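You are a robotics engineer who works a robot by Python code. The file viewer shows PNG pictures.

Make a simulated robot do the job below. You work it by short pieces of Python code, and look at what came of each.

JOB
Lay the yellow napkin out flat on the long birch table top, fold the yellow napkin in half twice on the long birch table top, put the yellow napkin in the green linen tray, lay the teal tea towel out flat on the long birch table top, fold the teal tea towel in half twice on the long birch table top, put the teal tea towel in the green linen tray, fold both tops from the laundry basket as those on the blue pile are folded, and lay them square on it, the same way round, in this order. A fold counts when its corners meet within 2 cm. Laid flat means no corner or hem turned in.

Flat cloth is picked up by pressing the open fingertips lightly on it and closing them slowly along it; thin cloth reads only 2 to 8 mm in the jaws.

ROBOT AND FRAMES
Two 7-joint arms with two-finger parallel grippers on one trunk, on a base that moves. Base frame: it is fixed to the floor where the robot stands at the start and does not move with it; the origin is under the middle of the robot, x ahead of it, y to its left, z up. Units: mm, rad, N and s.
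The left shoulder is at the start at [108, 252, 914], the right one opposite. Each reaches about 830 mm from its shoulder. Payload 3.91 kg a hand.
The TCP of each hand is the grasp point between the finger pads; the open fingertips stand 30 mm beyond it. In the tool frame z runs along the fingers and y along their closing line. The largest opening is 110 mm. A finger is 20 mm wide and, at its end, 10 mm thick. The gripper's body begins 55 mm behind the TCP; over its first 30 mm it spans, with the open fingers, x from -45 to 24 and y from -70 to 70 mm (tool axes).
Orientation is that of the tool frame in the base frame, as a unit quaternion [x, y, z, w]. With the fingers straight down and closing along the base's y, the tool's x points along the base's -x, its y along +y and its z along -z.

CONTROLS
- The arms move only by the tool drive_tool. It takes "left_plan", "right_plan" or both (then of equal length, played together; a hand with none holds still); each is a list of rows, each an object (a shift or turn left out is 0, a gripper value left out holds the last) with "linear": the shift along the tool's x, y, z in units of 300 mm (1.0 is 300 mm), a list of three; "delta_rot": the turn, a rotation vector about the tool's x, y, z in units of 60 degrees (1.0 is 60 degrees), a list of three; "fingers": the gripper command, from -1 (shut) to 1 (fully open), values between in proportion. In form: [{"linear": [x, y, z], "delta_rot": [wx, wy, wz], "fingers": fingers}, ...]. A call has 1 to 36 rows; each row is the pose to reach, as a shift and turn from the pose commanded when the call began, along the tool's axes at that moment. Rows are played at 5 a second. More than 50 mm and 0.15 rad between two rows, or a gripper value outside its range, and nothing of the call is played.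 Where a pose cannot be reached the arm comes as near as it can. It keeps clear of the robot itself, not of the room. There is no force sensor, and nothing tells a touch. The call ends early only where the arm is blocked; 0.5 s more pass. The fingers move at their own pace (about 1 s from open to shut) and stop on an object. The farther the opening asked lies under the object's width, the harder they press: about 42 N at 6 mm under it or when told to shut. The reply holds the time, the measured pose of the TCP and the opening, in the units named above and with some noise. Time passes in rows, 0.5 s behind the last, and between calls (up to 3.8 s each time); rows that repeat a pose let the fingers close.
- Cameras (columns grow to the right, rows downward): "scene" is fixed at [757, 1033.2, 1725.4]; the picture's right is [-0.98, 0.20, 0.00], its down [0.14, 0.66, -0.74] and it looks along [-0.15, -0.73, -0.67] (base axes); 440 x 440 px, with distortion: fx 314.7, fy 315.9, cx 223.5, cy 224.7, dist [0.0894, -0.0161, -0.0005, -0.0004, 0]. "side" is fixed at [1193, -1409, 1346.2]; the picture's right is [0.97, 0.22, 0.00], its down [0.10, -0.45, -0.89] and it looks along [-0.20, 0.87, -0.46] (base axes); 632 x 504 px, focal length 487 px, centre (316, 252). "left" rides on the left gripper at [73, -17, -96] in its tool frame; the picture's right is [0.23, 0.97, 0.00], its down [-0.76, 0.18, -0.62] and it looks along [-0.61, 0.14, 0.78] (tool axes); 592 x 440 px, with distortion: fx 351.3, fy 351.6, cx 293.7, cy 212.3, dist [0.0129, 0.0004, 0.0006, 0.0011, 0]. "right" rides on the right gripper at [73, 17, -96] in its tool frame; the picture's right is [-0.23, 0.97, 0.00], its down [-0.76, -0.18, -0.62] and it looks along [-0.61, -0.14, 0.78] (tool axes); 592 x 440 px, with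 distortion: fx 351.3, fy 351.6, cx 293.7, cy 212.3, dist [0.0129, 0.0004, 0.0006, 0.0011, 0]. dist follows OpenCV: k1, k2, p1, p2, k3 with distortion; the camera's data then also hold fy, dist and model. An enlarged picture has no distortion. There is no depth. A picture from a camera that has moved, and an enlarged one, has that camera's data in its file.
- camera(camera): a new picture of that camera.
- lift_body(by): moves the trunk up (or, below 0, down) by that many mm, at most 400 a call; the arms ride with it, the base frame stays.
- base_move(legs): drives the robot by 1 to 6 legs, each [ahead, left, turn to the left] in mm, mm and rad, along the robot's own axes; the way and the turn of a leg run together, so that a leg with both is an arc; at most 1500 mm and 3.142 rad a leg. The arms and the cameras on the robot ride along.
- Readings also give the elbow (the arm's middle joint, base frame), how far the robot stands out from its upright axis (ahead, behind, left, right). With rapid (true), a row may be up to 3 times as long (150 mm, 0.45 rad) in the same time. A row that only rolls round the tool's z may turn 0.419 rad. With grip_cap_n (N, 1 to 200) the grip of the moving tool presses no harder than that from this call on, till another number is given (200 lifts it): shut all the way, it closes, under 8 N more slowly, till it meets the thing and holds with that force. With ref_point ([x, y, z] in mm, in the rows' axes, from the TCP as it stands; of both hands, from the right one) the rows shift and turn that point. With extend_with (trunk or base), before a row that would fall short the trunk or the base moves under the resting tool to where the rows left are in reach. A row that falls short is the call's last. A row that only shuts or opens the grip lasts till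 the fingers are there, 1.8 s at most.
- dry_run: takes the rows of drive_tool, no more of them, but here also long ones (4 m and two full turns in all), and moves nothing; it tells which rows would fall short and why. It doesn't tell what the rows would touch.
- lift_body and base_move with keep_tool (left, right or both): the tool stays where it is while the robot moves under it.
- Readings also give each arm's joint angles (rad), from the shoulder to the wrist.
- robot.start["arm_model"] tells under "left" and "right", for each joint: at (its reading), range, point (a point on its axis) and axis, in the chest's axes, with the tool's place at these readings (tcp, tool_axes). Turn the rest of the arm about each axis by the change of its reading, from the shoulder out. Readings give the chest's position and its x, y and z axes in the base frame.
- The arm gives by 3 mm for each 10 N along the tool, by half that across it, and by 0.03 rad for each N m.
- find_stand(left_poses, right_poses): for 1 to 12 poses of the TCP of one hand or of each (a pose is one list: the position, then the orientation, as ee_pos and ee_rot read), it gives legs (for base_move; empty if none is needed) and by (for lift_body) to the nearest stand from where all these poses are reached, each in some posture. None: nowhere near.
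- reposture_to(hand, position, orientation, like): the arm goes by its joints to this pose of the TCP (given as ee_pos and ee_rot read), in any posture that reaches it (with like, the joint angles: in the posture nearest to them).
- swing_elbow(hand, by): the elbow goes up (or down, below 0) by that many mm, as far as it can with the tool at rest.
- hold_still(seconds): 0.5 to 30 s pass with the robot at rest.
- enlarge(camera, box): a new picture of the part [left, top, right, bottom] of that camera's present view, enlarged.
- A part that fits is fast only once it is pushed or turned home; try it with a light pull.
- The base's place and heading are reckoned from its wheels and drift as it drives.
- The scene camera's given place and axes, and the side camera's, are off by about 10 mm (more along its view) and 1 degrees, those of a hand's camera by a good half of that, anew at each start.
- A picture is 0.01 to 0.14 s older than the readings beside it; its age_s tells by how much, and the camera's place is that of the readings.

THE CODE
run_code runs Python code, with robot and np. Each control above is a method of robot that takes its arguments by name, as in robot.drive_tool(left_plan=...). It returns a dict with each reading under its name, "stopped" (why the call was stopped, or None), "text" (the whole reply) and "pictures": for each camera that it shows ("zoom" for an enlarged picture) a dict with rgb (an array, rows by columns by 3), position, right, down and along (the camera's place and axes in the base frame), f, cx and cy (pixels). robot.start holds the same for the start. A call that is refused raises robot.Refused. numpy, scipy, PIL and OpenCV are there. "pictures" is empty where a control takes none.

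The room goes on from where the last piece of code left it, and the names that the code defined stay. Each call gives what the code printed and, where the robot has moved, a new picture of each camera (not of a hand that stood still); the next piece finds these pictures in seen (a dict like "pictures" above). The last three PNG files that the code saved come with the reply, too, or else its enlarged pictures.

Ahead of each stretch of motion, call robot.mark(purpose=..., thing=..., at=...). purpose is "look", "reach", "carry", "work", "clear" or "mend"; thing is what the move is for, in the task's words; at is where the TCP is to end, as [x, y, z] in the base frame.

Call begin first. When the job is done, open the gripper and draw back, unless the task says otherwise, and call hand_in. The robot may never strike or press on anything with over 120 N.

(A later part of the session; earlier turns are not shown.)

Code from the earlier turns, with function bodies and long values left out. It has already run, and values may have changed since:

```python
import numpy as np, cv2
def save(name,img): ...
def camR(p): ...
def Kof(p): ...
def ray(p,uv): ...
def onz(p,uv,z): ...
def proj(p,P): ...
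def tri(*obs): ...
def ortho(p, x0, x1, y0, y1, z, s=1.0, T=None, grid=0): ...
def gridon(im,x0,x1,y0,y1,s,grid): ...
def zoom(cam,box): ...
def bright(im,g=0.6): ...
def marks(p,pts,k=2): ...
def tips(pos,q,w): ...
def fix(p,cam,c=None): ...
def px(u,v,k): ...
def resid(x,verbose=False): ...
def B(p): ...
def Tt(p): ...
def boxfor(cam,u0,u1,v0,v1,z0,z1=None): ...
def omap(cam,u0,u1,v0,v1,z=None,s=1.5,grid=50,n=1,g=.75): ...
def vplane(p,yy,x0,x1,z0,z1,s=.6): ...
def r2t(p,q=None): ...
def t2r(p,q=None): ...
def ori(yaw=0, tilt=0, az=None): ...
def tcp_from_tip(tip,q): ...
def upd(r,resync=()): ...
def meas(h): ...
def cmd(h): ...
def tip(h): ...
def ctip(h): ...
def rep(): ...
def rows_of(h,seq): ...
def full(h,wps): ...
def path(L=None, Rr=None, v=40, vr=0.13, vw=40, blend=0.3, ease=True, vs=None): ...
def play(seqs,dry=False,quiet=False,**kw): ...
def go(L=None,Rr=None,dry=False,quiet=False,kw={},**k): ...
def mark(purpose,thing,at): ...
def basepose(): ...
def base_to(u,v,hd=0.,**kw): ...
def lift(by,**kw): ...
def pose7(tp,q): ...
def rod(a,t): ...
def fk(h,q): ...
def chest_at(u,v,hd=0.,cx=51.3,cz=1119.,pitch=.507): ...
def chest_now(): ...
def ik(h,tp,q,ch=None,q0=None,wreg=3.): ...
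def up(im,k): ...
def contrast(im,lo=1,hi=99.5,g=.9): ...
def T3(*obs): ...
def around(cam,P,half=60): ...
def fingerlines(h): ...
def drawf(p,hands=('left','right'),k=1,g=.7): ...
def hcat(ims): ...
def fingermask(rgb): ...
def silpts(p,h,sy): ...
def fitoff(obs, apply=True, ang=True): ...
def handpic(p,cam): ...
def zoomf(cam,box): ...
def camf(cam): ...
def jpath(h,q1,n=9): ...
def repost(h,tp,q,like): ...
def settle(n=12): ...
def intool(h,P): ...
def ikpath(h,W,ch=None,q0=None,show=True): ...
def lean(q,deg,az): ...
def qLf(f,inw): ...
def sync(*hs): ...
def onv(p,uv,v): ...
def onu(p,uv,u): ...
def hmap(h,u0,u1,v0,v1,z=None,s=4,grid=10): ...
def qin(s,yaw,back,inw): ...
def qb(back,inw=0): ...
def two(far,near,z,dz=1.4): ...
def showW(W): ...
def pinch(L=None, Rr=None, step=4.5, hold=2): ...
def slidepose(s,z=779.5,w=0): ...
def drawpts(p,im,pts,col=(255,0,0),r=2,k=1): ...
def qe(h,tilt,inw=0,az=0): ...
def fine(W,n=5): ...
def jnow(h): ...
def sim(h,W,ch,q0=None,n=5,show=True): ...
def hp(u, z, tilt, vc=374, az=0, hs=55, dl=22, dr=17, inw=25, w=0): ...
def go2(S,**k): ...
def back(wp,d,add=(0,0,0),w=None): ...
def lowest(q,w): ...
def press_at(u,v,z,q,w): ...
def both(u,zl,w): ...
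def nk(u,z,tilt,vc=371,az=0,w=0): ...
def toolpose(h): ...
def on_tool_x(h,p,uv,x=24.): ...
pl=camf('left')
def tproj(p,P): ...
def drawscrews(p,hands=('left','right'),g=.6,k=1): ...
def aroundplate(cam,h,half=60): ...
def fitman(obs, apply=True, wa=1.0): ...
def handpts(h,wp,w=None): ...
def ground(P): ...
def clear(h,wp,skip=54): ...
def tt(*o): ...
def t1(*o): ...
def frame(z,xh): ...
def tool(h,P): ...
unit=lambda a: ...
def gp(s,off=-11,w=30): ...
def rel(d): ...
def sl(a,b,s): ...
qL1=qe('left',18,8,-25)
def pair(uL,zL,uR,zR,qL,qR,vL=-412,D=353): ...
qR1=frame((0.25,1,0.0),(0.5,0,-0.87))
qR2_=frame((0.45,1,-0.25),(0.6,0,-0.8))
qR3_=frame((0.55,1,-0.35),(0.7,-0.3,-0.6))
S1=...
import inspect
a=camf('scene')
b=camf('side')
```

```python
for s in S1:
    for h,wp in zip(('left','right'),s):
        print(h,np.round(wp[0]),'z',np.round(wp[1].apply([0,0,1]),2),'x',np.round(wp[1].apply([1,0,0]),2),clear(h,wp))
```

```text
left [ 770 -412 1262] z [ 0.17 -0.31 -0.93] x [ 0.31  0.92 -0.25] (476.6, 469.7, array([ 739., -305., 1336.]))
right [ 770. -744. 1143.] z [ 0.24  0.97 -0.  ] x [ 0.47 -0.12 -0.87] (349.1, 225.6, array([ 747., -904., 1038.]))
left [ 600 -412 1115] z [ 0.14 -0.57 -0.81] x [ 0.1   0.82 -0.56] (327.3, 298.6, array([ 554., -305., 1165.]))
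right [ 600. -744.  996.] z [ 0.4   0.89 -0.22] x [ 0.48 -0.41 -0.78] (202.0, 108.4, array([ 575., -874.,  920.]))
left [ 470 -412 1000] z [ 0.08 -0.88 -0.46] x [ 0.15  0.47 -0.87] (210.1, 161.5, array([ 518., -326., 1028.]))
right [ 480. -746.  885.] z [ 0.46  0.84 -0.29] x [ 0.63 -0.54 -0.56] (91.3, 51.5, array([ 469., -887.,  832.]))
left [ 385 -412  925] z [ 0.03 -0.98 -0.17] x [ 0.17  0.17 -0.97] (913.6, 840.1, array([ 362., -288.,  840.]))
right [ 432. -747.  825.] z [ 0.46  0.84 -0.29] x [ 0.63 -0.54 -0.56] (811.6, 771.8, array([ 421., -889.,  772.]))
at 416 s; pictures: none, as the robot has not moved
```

```python
qLa=qe('left',18,14,-20); qLb=qe('left',18,25,-15); qLc=qe('left',20,40,-8); qLd=qe('left',22,52,0)
qRa=sl(qR1,qR2_,0.35); 
SA=[pair(785,1277,785,1158,sl(qL1,qLa,.5),qR1),pair(680,1185,680,1066,qLa,qRa)]
SB=[pair(560,1078,560,959,qLb,qR2_),pair(462,990,470,875,qLc,qR3_),pair(385,920,430,825,qLd,qR3_)]
r=go2(SA,dry=True,v=25,vr=0.08)
ch0=chest_now()
for h,i in (('left',0),('right',1)):
    W=[(ctip(h),cmd(h)[1] if False else (qL1 if h=='left' else qR1))]+[(s[i][0],s[i][1]) for s in SA]
    e,res=sim(h,W,ch0,show=False); q=res[-1][1]; print(h,'A',round(e,1),np.round(q,2))
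    for ub in (240,180,120,60):
        q,e,el=ik(h,np.array(W[-1][0],float),W[-1][1],ch=chest_at(ub,-597,0,cx=24,cz=1204,pitch=0.345),q0=q); print('  base',ub,np.round(q,2),round(float(e),1),np.round(el))
    W2=[W[-1]]+[(s[i][0],s[i][1]) for s in SB]
    e,res=sim(h,W2,chest_at(60,-597,0,cx=24,cz=1204,pitch=0.345),q0=q)
```

```text
dry 12 rows: every row is in reach
left A 0.0 [ 2.32  1.03 -1.37  2.18  1.99 -1.49 -0.72]
  base 240 [ 2.28  0.94 -1.41  1.98  1.93 -1.5  -0.84] 0.0 [ 486.  -93. 1280.]
  base 180 [ 2.25  0.84 -1.44  1.76  1.89 -1.5  -0.98] 0.0 [ 452. -116. 1281.]
  base 120 [ 2.22  0.72 -1.46  1.49  1.87 -1.51 -1.12] 0.0 [ 419. -148. 1282.]
  base 60 [ 2.21  0.57 -1.47  1.17  1.85 -1.53 -1.3 ] 0.0 [ 386. -191. 1285.]
l [ 680 -412 1185] [ 2.21  0.57 -1.47  1.17  1.85 -1.53 -1.3 ] 0.0 [ 386. -191. 1285.]
l [ 560. -412. 1078.] [ 2.06  0.98 -1.55  1.87  1.88 -1.19 -1.03] 0.0 [ 312.  -86. 1229.]
l [ 462. -412.  990.] [ 1.88  1.29 -1.7   2.23  1.84 -0.75 -1.07] 0.0 [ 223.  -33. 1189.]
l [ 385. -412.  920.] [ 1.66  1.47 -1.91  2.37  1.87 -0.34 -1.38] 0.0 [ 160.  -17. 1172.]
right A 0.0 [ 0.72  1.35 -0.7   2.32 -0.36  0.39  0.98]
  base 240 [ 0.85  1.17 -0.7   2.12 -0.64  0.51  1.27] 0.0 [  375. -1148.  1080.]
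  base 180 [ 0.98  1.01 -0.71  1.9  -0.76  0.65  1.37] 0.0 [  356. -1119.  1053.]
  base 120 [ 1.09  0.85 -0.72  1.66 -0.81  0.78  1.38] 0.0 [  339. -1086.  1041.]
  base 60 [ 1.22  0.69 -0.73  1.37 -0.84  0.91  1.33] 0.0 [  323. -1046.  1042.]
r [ 680. -744. 1066.] [ 1.22  0.69 -0.73  1.37 -0.84  0.91  1.33] 0.0 [  323. -1046.  1042.]
r [ 560. -744.  959.] [ 0.87  0.99 -0.82  1.89 -0.96  0.49  1.29] 0.0 [  220. -1116.  1034.]
r [ 470. -746.  875.] [ 0.6   1.11 -0.91  2.07 -0.9   0.19  0.76] 0.0 [  163. -1137.  1039.]
r [ 430. -749.  825.] [ 0.42  1.08 -0.88  2.02 -0.49  0.2   0.2 ] 0.0 [  134. -1132.  1023.]
at 416 s; pictures: scene, side
```

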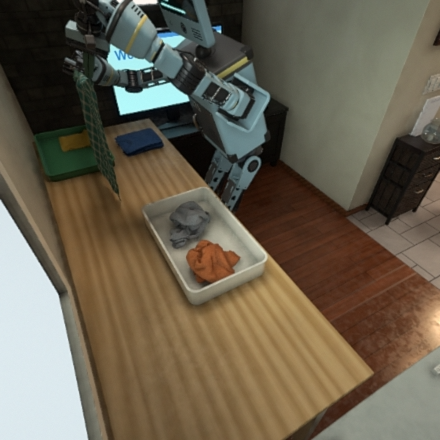

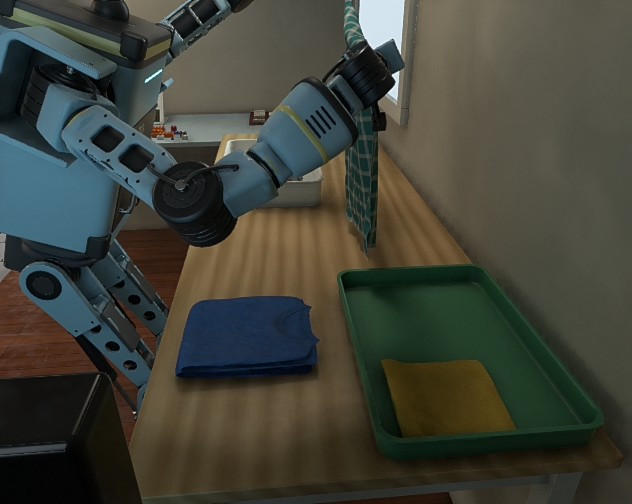

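```python
mark('work','teal tea towel',(680,-412,1185))
r=go2(SA,v=22,vr=0.08)
rep()
save('a.png',hcat([up(bright(zoomf('side',[250,60,450,300])['rgb'],.75),1),up(bright(zoomf('scene',[40,60,200,240])['rgb'],.75),1)]))
```

```text
l tip [ 678.5 -412.1 1184.9] err [-1.6  0.  -0.2] 0.008 w 1.3 j [ 2.25  1.03 -1.3   2.19  1.97 -1.52 -0.71] el [ 523.  -75. 1274.]
r tip [ 681.1 -743.8 1067.4] err [1.2 0.5 1.3] 0.007 w 1.7 j [ 0.38  1.13 -0.25  2.31 -0.86  0.55  1.44] el [  377. -1145.  1056.]
l tip [ 678.5 -412.1 1184.9] err [-1.6  0.  -0.2] 0.008 w 1.3 j [ 2.25  1.03 -1.3   2.19  1.97 -1.52 -0.71] el [ 523.  -75. 1274.]
r tip [ 681.1 -743.8 1067.4] err [1.2 0.5 1.3] 0.007 w 1.7 j [ 0.38  1.13 -0.25  2.31 -0.86  0.55  1.44] el [  377. -1145.  1056.]
at 421 s; pictures: scene, right, left, side, a.png
```

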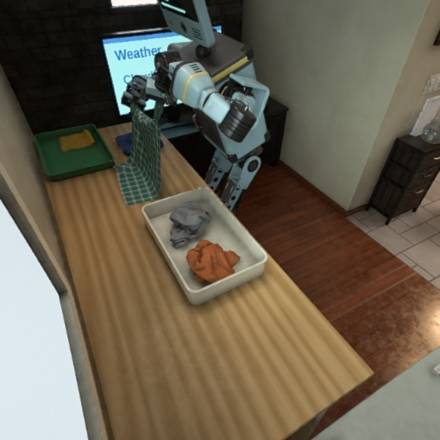

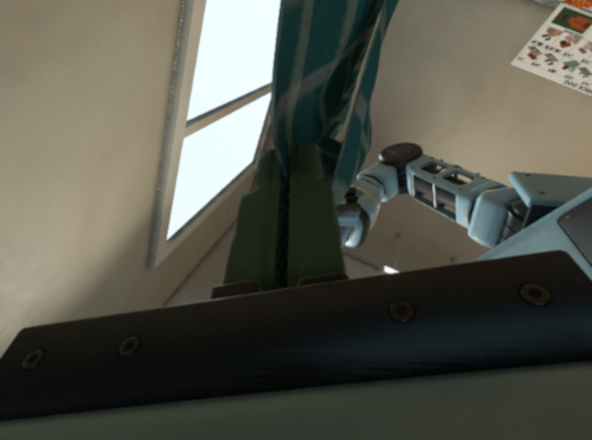

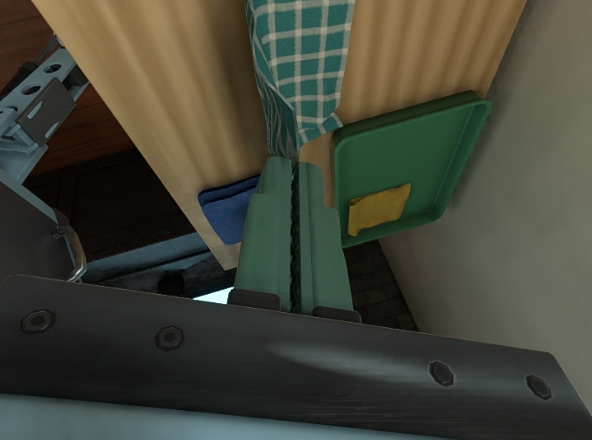

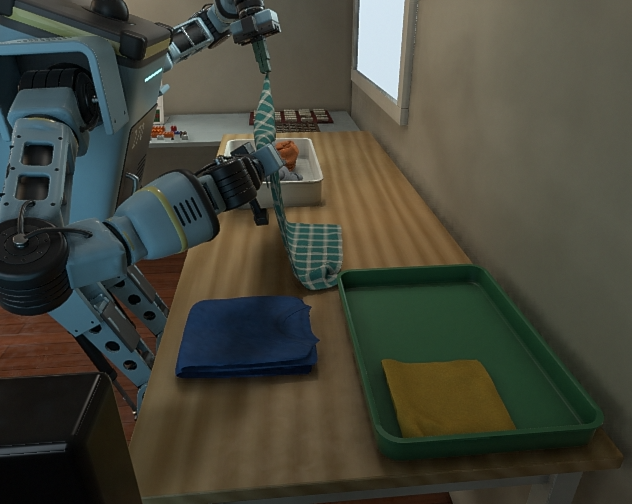

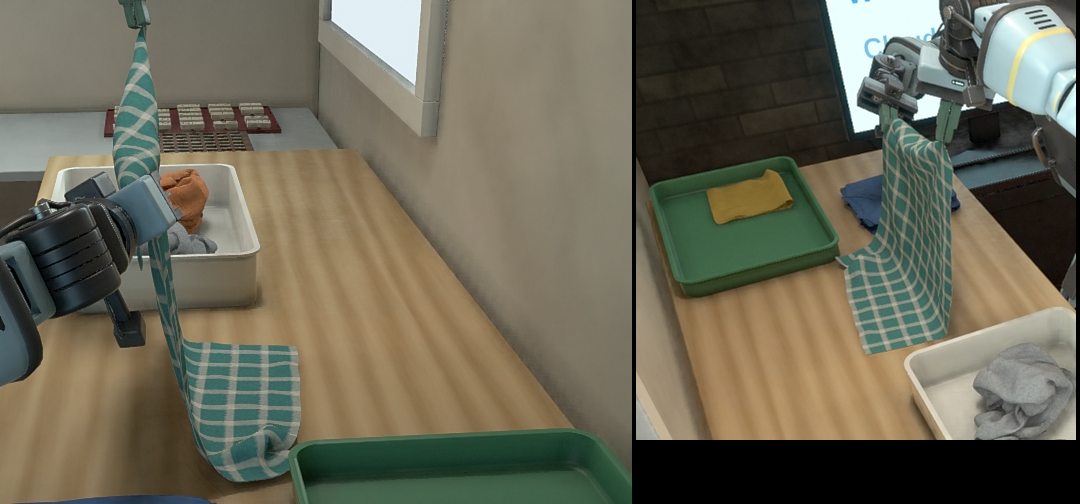

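```python
P=(810,-730,785)
pa=around('side',P,40); pb=around('scene',P,28)
save('a.png',hcat([bright(pa['rgb'],.75),bright(pb['rgb'],.75)]))
save('b.png',omap('scene',640,960,-850,-330,s=2))
```

```text
at 421 s; pictures: a.png, b.png
```

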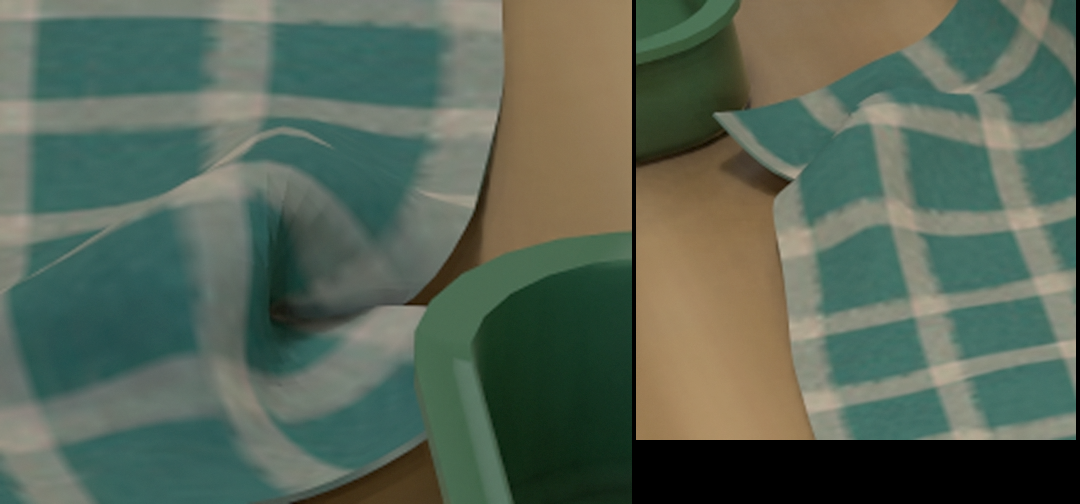

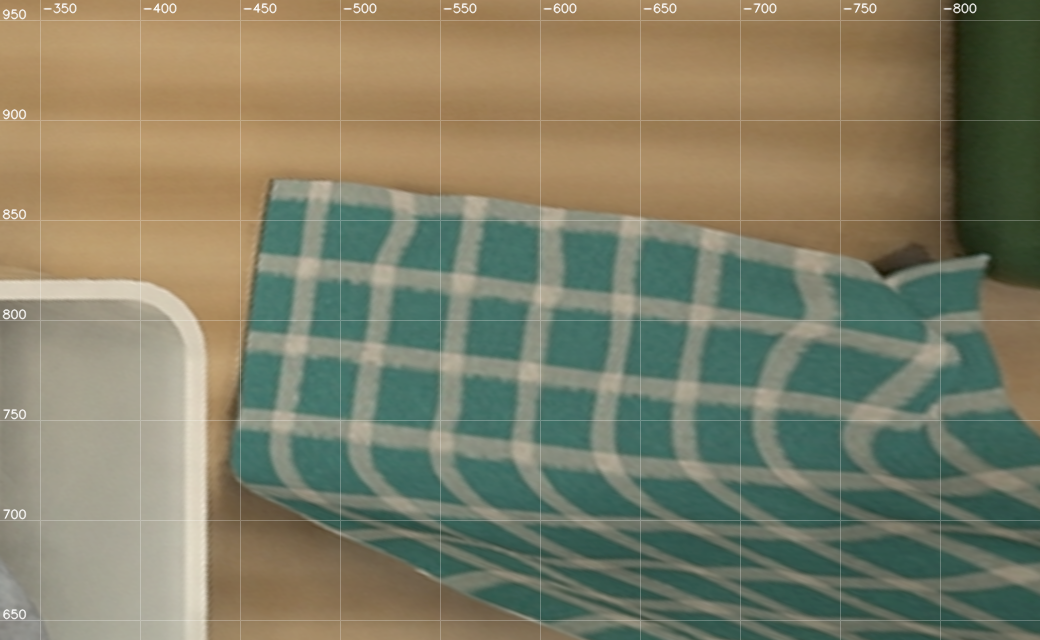

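```python
mark('work','teal tea towel',(680,-412,1185))
r=base_to(60,-597,0.0,keep_tool='both')
print(r['text'][:400] if isinstance(r,dict) else r)
rep(); print(basepose())
```

```text
base (array([  66.32799404, -599.75963099]), np.float64(0.0013035206099954455)) None
t: 426.2
left_ee_pos: [768.0, -162.9, 1213.0]
left_ee_rot: [0.717, 0.668, 0.021, 0.198]
left_grip_width: 1.3
left_joint angles: [2.135, 0.585, -1.37, 1.215, 1.782, -1.564, -1.267]
left_elbow: [434.6, -42.7, 1273.9]
right_ee_pos: [880.6, -516.2, 1069.1]
right_ee_rot: [0.642, -0.356, -0.335, -0.59]
right_grip_width: 1.7
right_joint angles: [1.143, 0.641, -0.604, 1.374, -0.96, 0.974, 1.381]
right_elb
l tip [ 681.1 -413.4 1185.4] err [0. 0. 0.] 0.000 w 1.3 j [ 2.13  0.58 -1.37  1.22  1.78 -1.56 -1.27] el [ 394. -187. 1274.]
r tip [ 683.1 -745.6 1066.7] err [0. 0. 0.] 0.000 w 1.7 j [ 1.14  0.64 -0.6   1.37 -0.96  0.97  1.38] el [  325. -1035.  1028.]
(array([  66.32799404, -599.75963099]), np.float64(0.0013035206099954455))
at 426 s; pictures: scene, side
```

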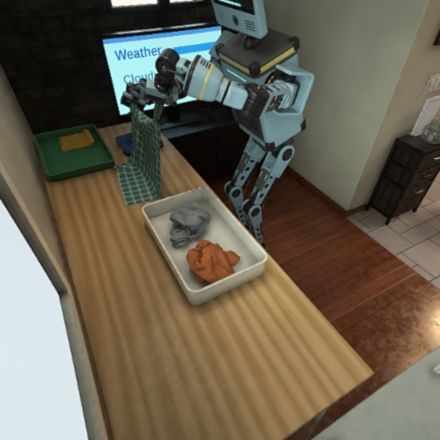

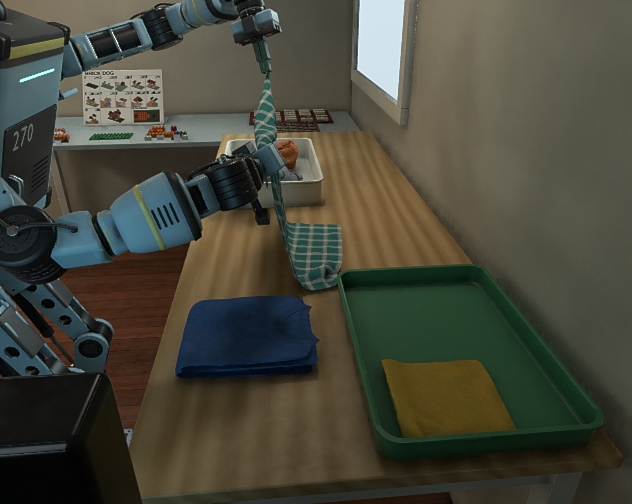

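```python
pa=zoomf('side',[235,130,355,300]); pb=zoomf('scene',[105,95,175,200]); 
save('a.png',hcat([up(bright(pa['rgb'],.7),2),up(bright(pb['rgb'],.7),2)]))
pc=camf('right'); save('b.png',up(bright(pc['rgb'],.6),2))
```

```text
at 427 s; pictures: b.png
```

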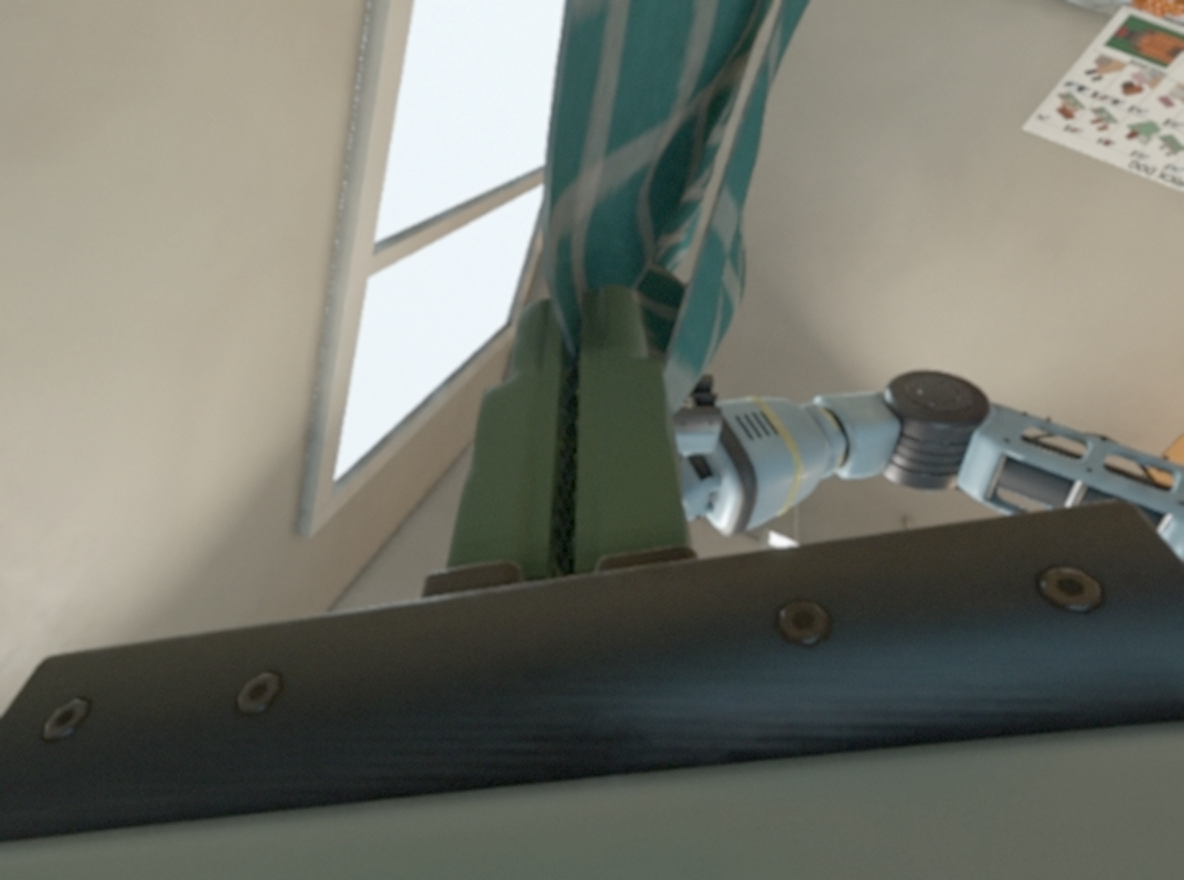

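```python
print(pa['rgb'].shape,pb['rgb'].shape)
save('c.png',up(bright(pa['rgb'],.7),2)); save('d.png',up(bright(pb['rgb'],.7),2))
```

```text
(504, 632, 3) (440, 440, 3)
at 427 s; pictures: c.png, d.png
```

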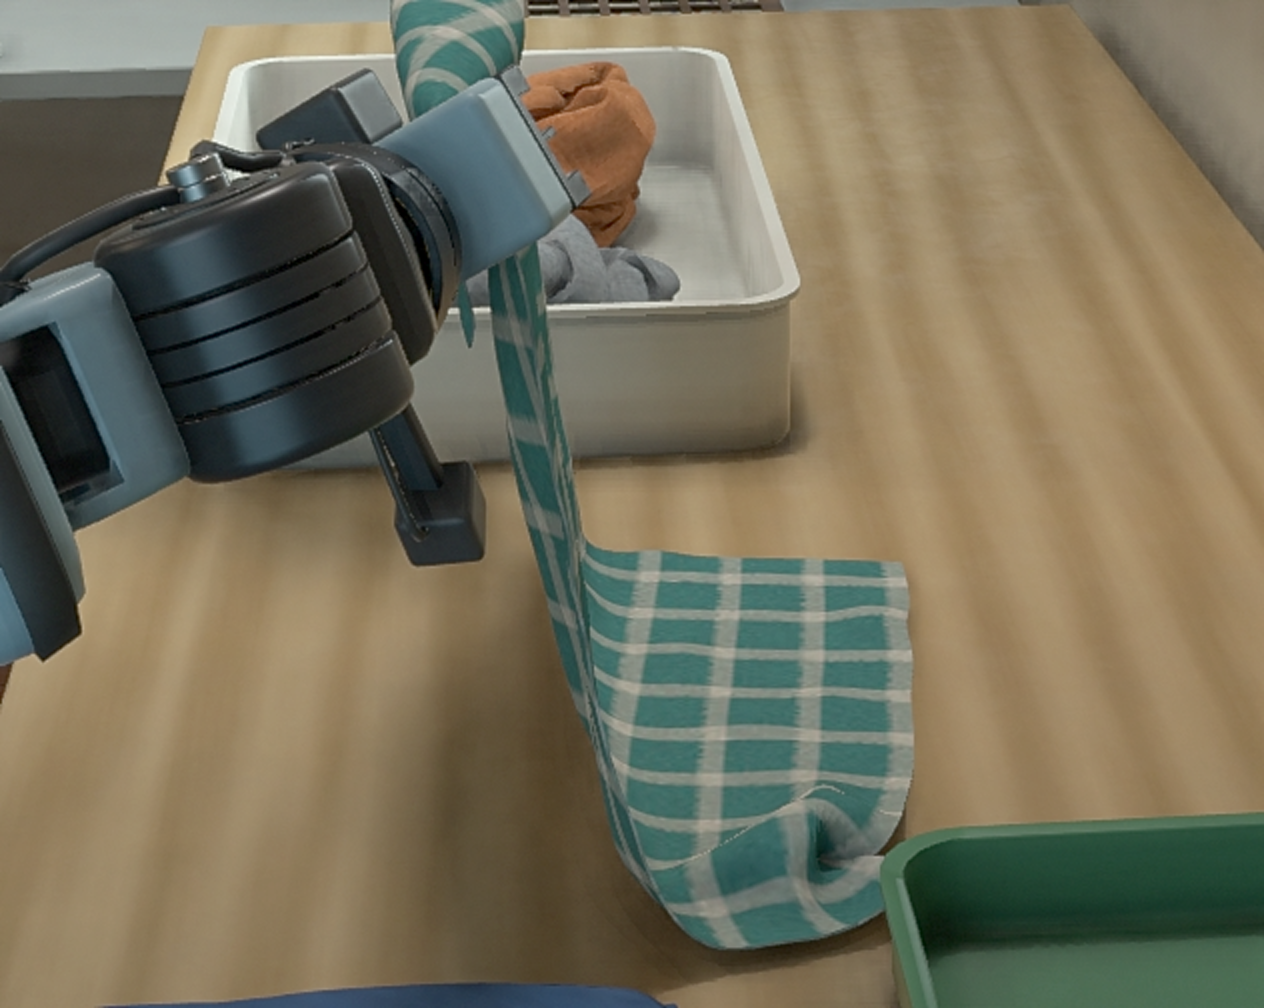

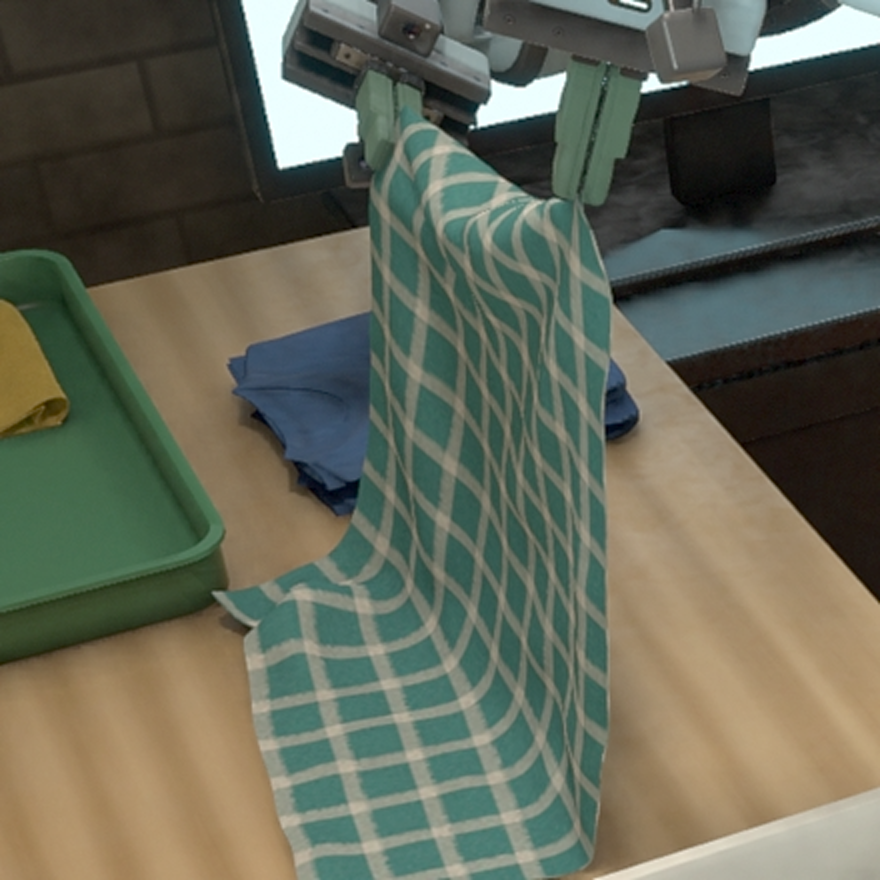

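```python
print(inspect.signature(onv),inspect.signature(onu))
for v in (-720,-680,-640,-600): print(v,np.round(onv(pa,470/2,346/2,v)))
pl=camf('left'); save('c.png',up(bright(pl['rgb'],.7),2))
```

```text
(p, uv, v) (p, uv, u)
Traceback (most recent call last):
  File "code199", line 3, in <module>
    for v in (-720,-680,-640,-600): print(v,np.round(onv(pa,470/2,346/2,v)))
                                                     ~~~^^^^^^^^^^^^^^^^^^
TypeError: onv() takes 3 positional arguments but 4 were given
at 427 s; pictures: none, as the robot has not moved
```

```python
for v in (-720,-680,-640,-600): print(v,np.round(onv(pa,(470/2,346/2),v)))
pl=camf('left'); save('c.png',up(bright(pl['rgb'],.7),2))
```

```text
-720 [ 675. -720.  989.]
-680 [ 674. -680.  975.]
-640 [ 674. -640.  960.]
-600 [ 673. -600.  946.]
at 427 s; pictures: c.png
```

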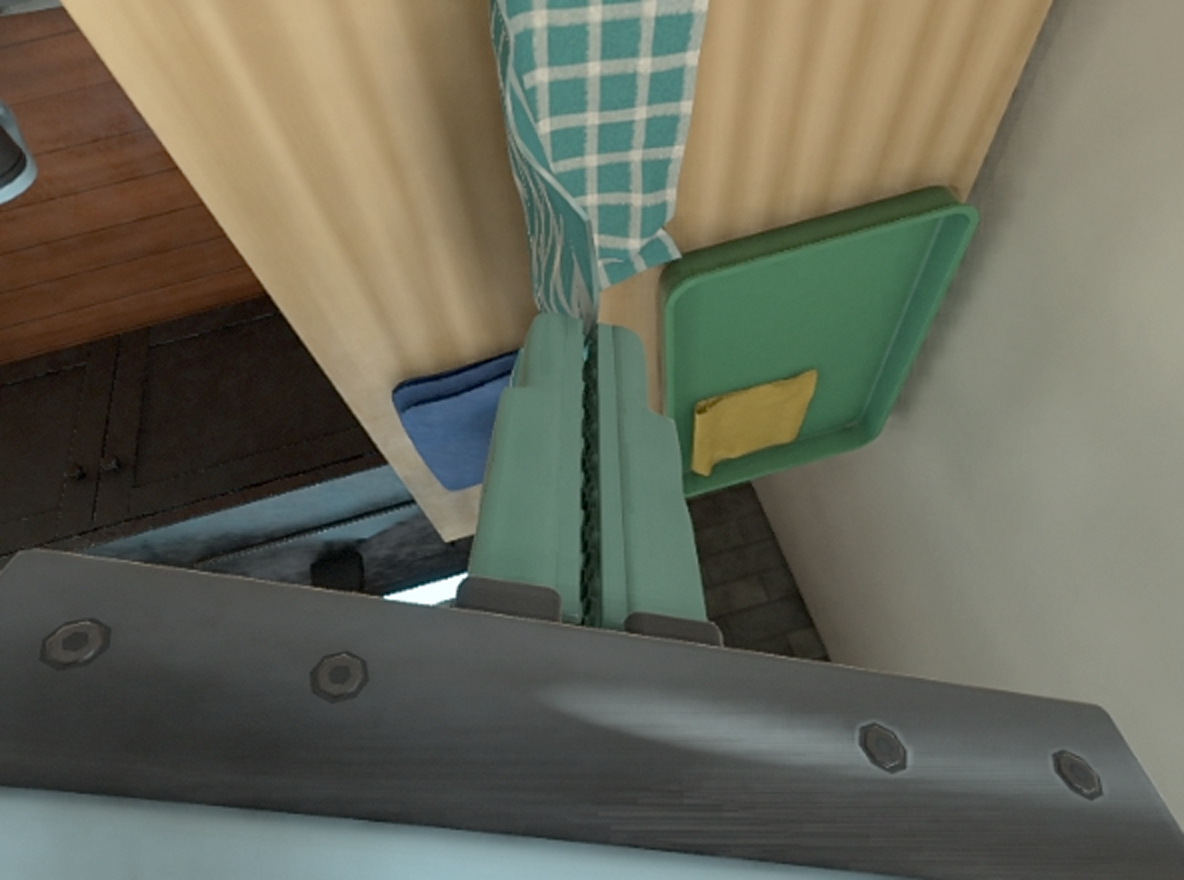

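```python
qLd=qe('left',24,58,0)
SB=[pair(560,1100,575,975,qLb,qR2_),pair(440,1028,490,897,qLc,qR3_,vL=-408),pair(385,985,455,868,sl(qLc,qLd,.6),qR3_,vL=-405),pair(352,905,432,820,qLd,qR3_,vL=-405)]
for s in SB: print(np.round(s[0][0]),np.round(s[1][0]),clear('left',s[0]),clear('right',s[1]))
r=go2(SB,dry=True,v=22,vr=0.08)
```

```text
[ 560 -412 1100] [ 575. -742.  975.] (312.6, 275.5, array([ 545., -267., 1141.])) (181.0, 87.4, array([ 550., -871.,  899.]))
[ 440 -408 1028] [ 490. -732.  897.] (1018.5, 306.4, array([ 466., -338., 1087.])) (103.3, 62.7, array([ 505., -877.,  875.]))
[ 385 -405  985] [ 455. -731.  868.] (974.0, 962.5, array([ 363., -257.,  963.])) (85.9, 65.4, array([ 470., -875.,  846.]))
[ 352 -405  905] [ 432. -738.  820.] (893.2, 864.8, array([ 329., -260.,  865.])) (806.6, 766.8, array([ 421., -880.,  767.]))
dry 22 rows: every row is in reach
at 427 s; pictures: scene, side
```

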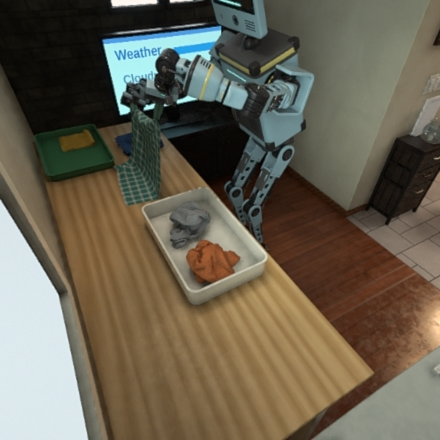

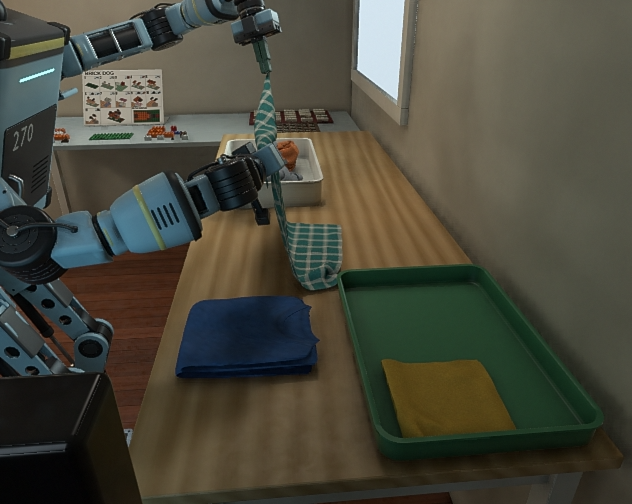

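```python
mark('work','teal tea towel',(352,-405,905))
r=go2(SB,v=22,vr=0.08)
pa=zoomf('side',[100,150,360,360]); pb=zoomf('scene',[110,110,220,220])
save('c.png',up(bright(pa['rgb'],.7),2)); save('d.png',up(bright(pb['rgb'],.7),2))
```

```text
l tip [ 352.  -401.7  906.3] err [0.1 3.2 1.5] 0.007 w 1.3 j [ 1.14  1.54 -1.58  2.35  2.41 -0.31 -2.11] el [ 138.  -14. 1175.]
r tip [ 431.2 -737.3  820.3] err [-0.9  0.9  0.2] 0.004 w 1.7 j [ 0.17  0.89 -0.56  2.01 -1.18  0.35  0.75] el [   98. -1102.   980.]
at 433 s; pictures: scene, right, left, side, c.png, d.png
```

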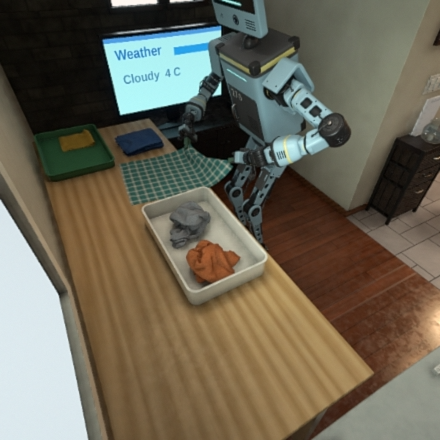

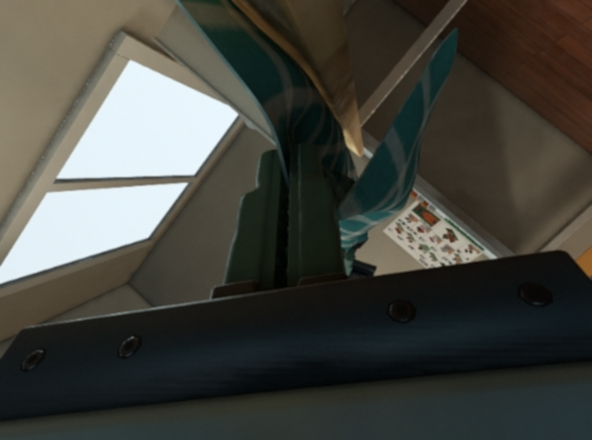

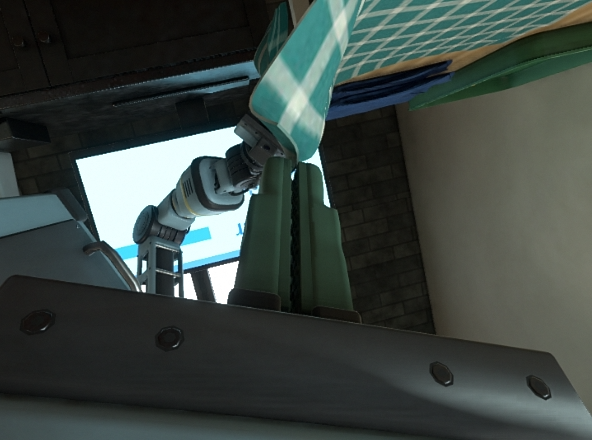

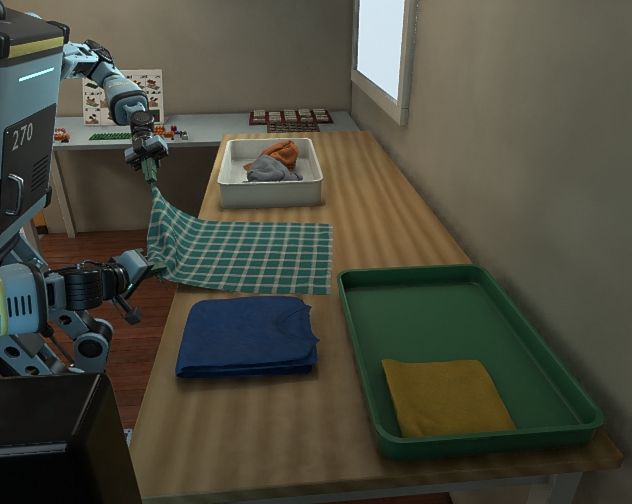

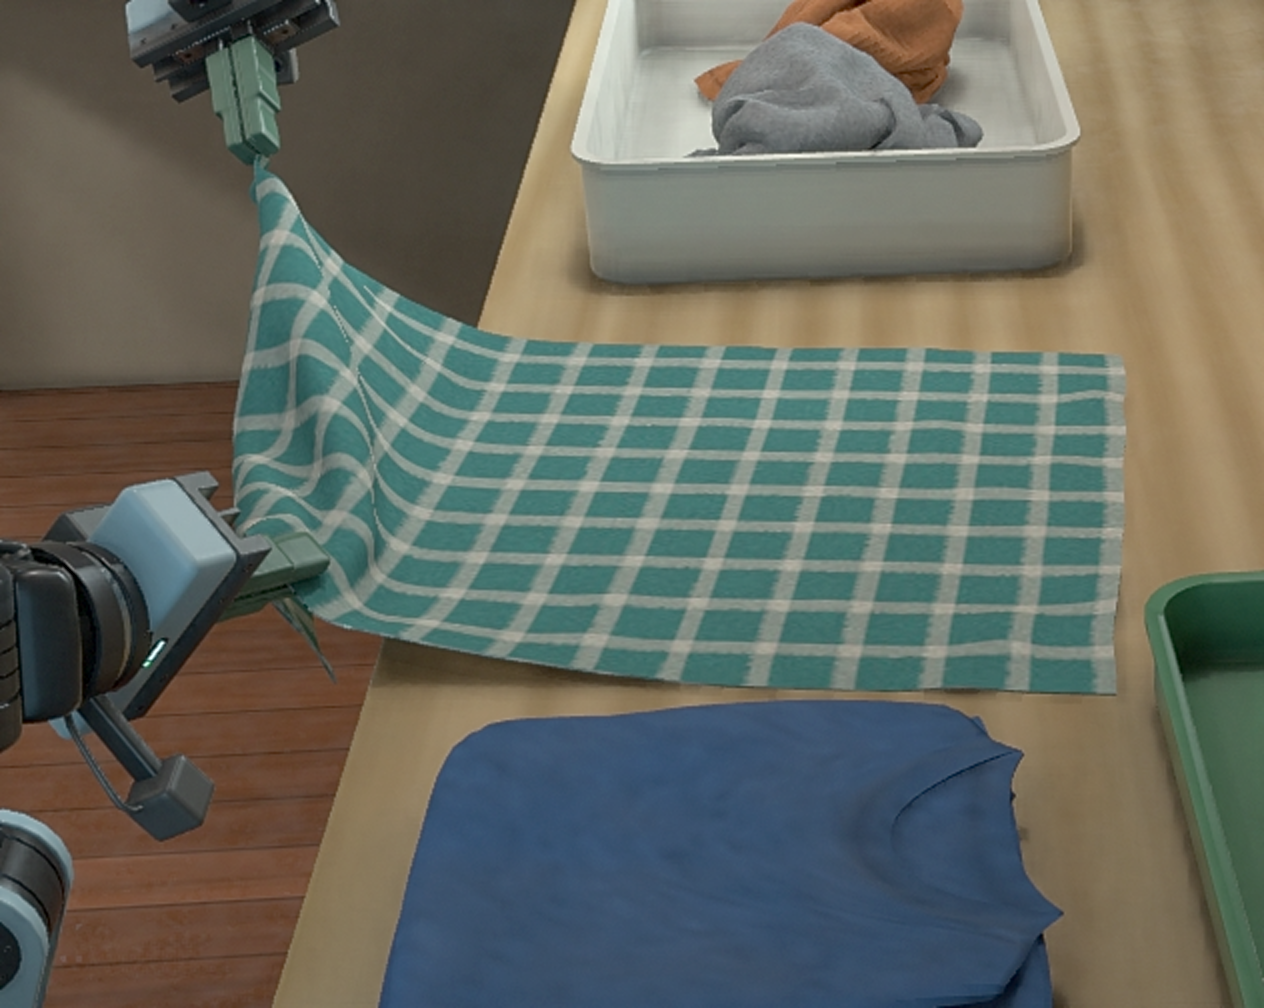

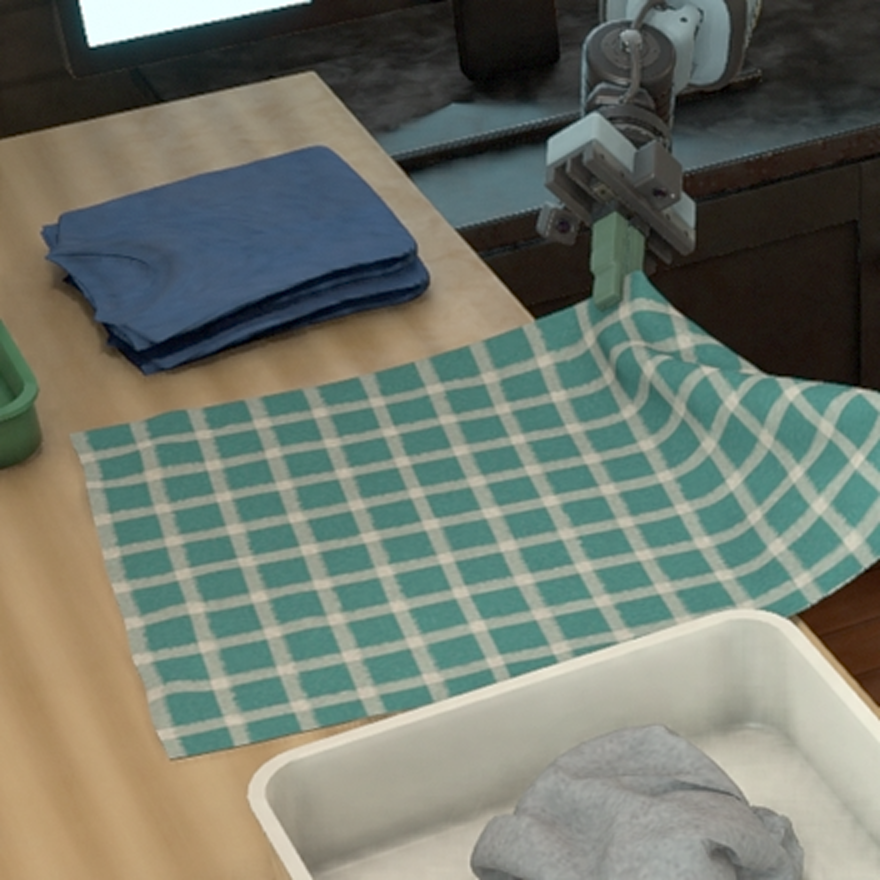

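```python
for y in (0,90,180): print(y,np.round(ori(y).as_matrix(),2).T)
save('c.png',omap('scene',430,930,-880,-330,s=1.8))
```

```text
0 [[-1.  0.  0.]
 [ 0.  1.  0.]
 [ 0.  0. -1.]]
90 [[-0. -1. -0.]
 [-1.  0.  0.]
 [ 0.  0. -1.]]
180 [[ 1. -0. -0.]
 [-0. -1.  0.]
 [ 0.  0. -1.]]
at 433 s; pictures: c.png
```

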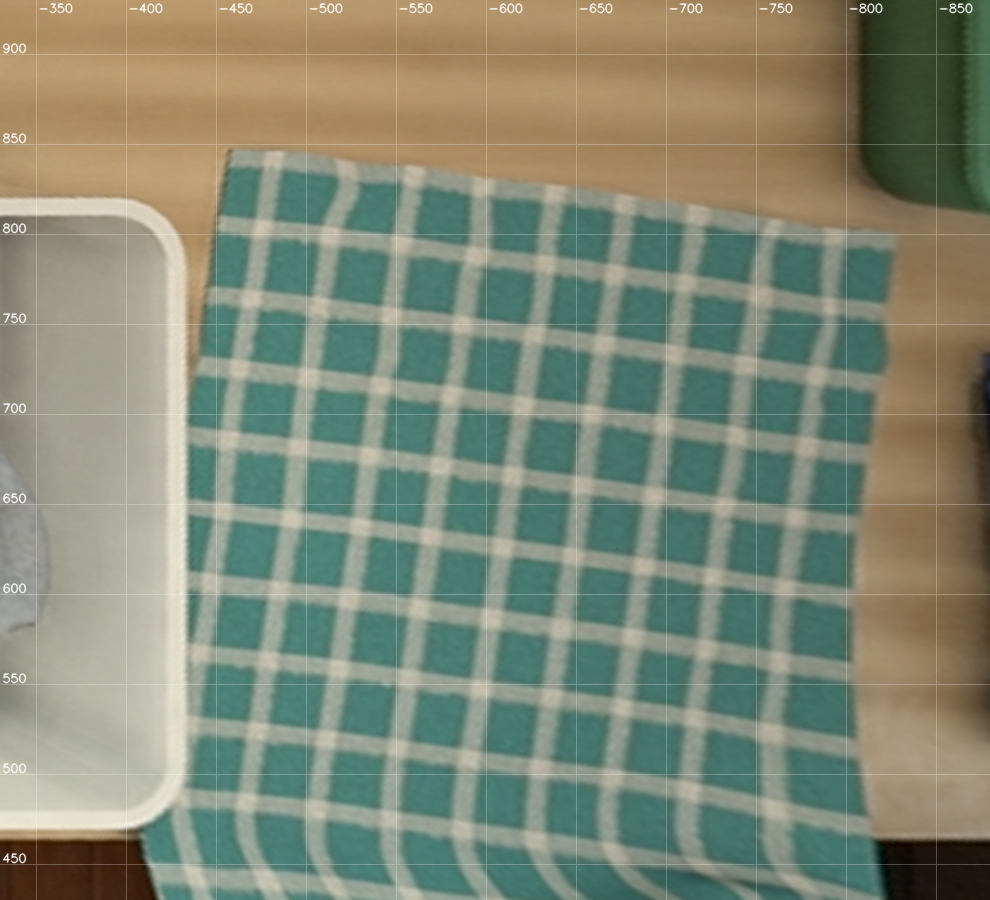

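```python
mark('clear','teal tea towel',(400,-800,850))
wr=(ctip('right'),qR3_,0); wl=(ctip('left'),qLd,0)
Rr=[back(wr,2,w=24),back(wr,35,w=30),back(wr,80,(0,0,25),w=30)]
L=[((348,-402,890),qLd,0),((345,-398,850),qLd,0),((362,-396,810),qLd,0)]
r=go(L=L,Rr=Rr,dry=True,v=25)
if 'every row' in r['text']:
    r=go(L=L,Rr=Rr,v=25,vw=14)
    pa=zoomf('side',[100,170,360,380]); save('c.png',up(bright(pa['rgb'],.7),2))
```

```text
dry 6 rows: every row is in reach
l tip [ 360.3 -393.   809.1] err [-1.6  3.  -0.8] 0.006 w 1.3 j [ 0.84  1.35 -1.44  2.07  2.69 -0.33 -2.54] el [ 156.  -29. 1115.]
r tip [ 392.9 -804.   868.9] err [-2.2  1.1  0.4] 0.002 w 30.0 j [-0.22  1.05 -0.15  2.17 -0.92  0.44  0.58] el [   43. -1136.  1040.]
at 435 s; pictures: scene, right, left, side, c.png
```

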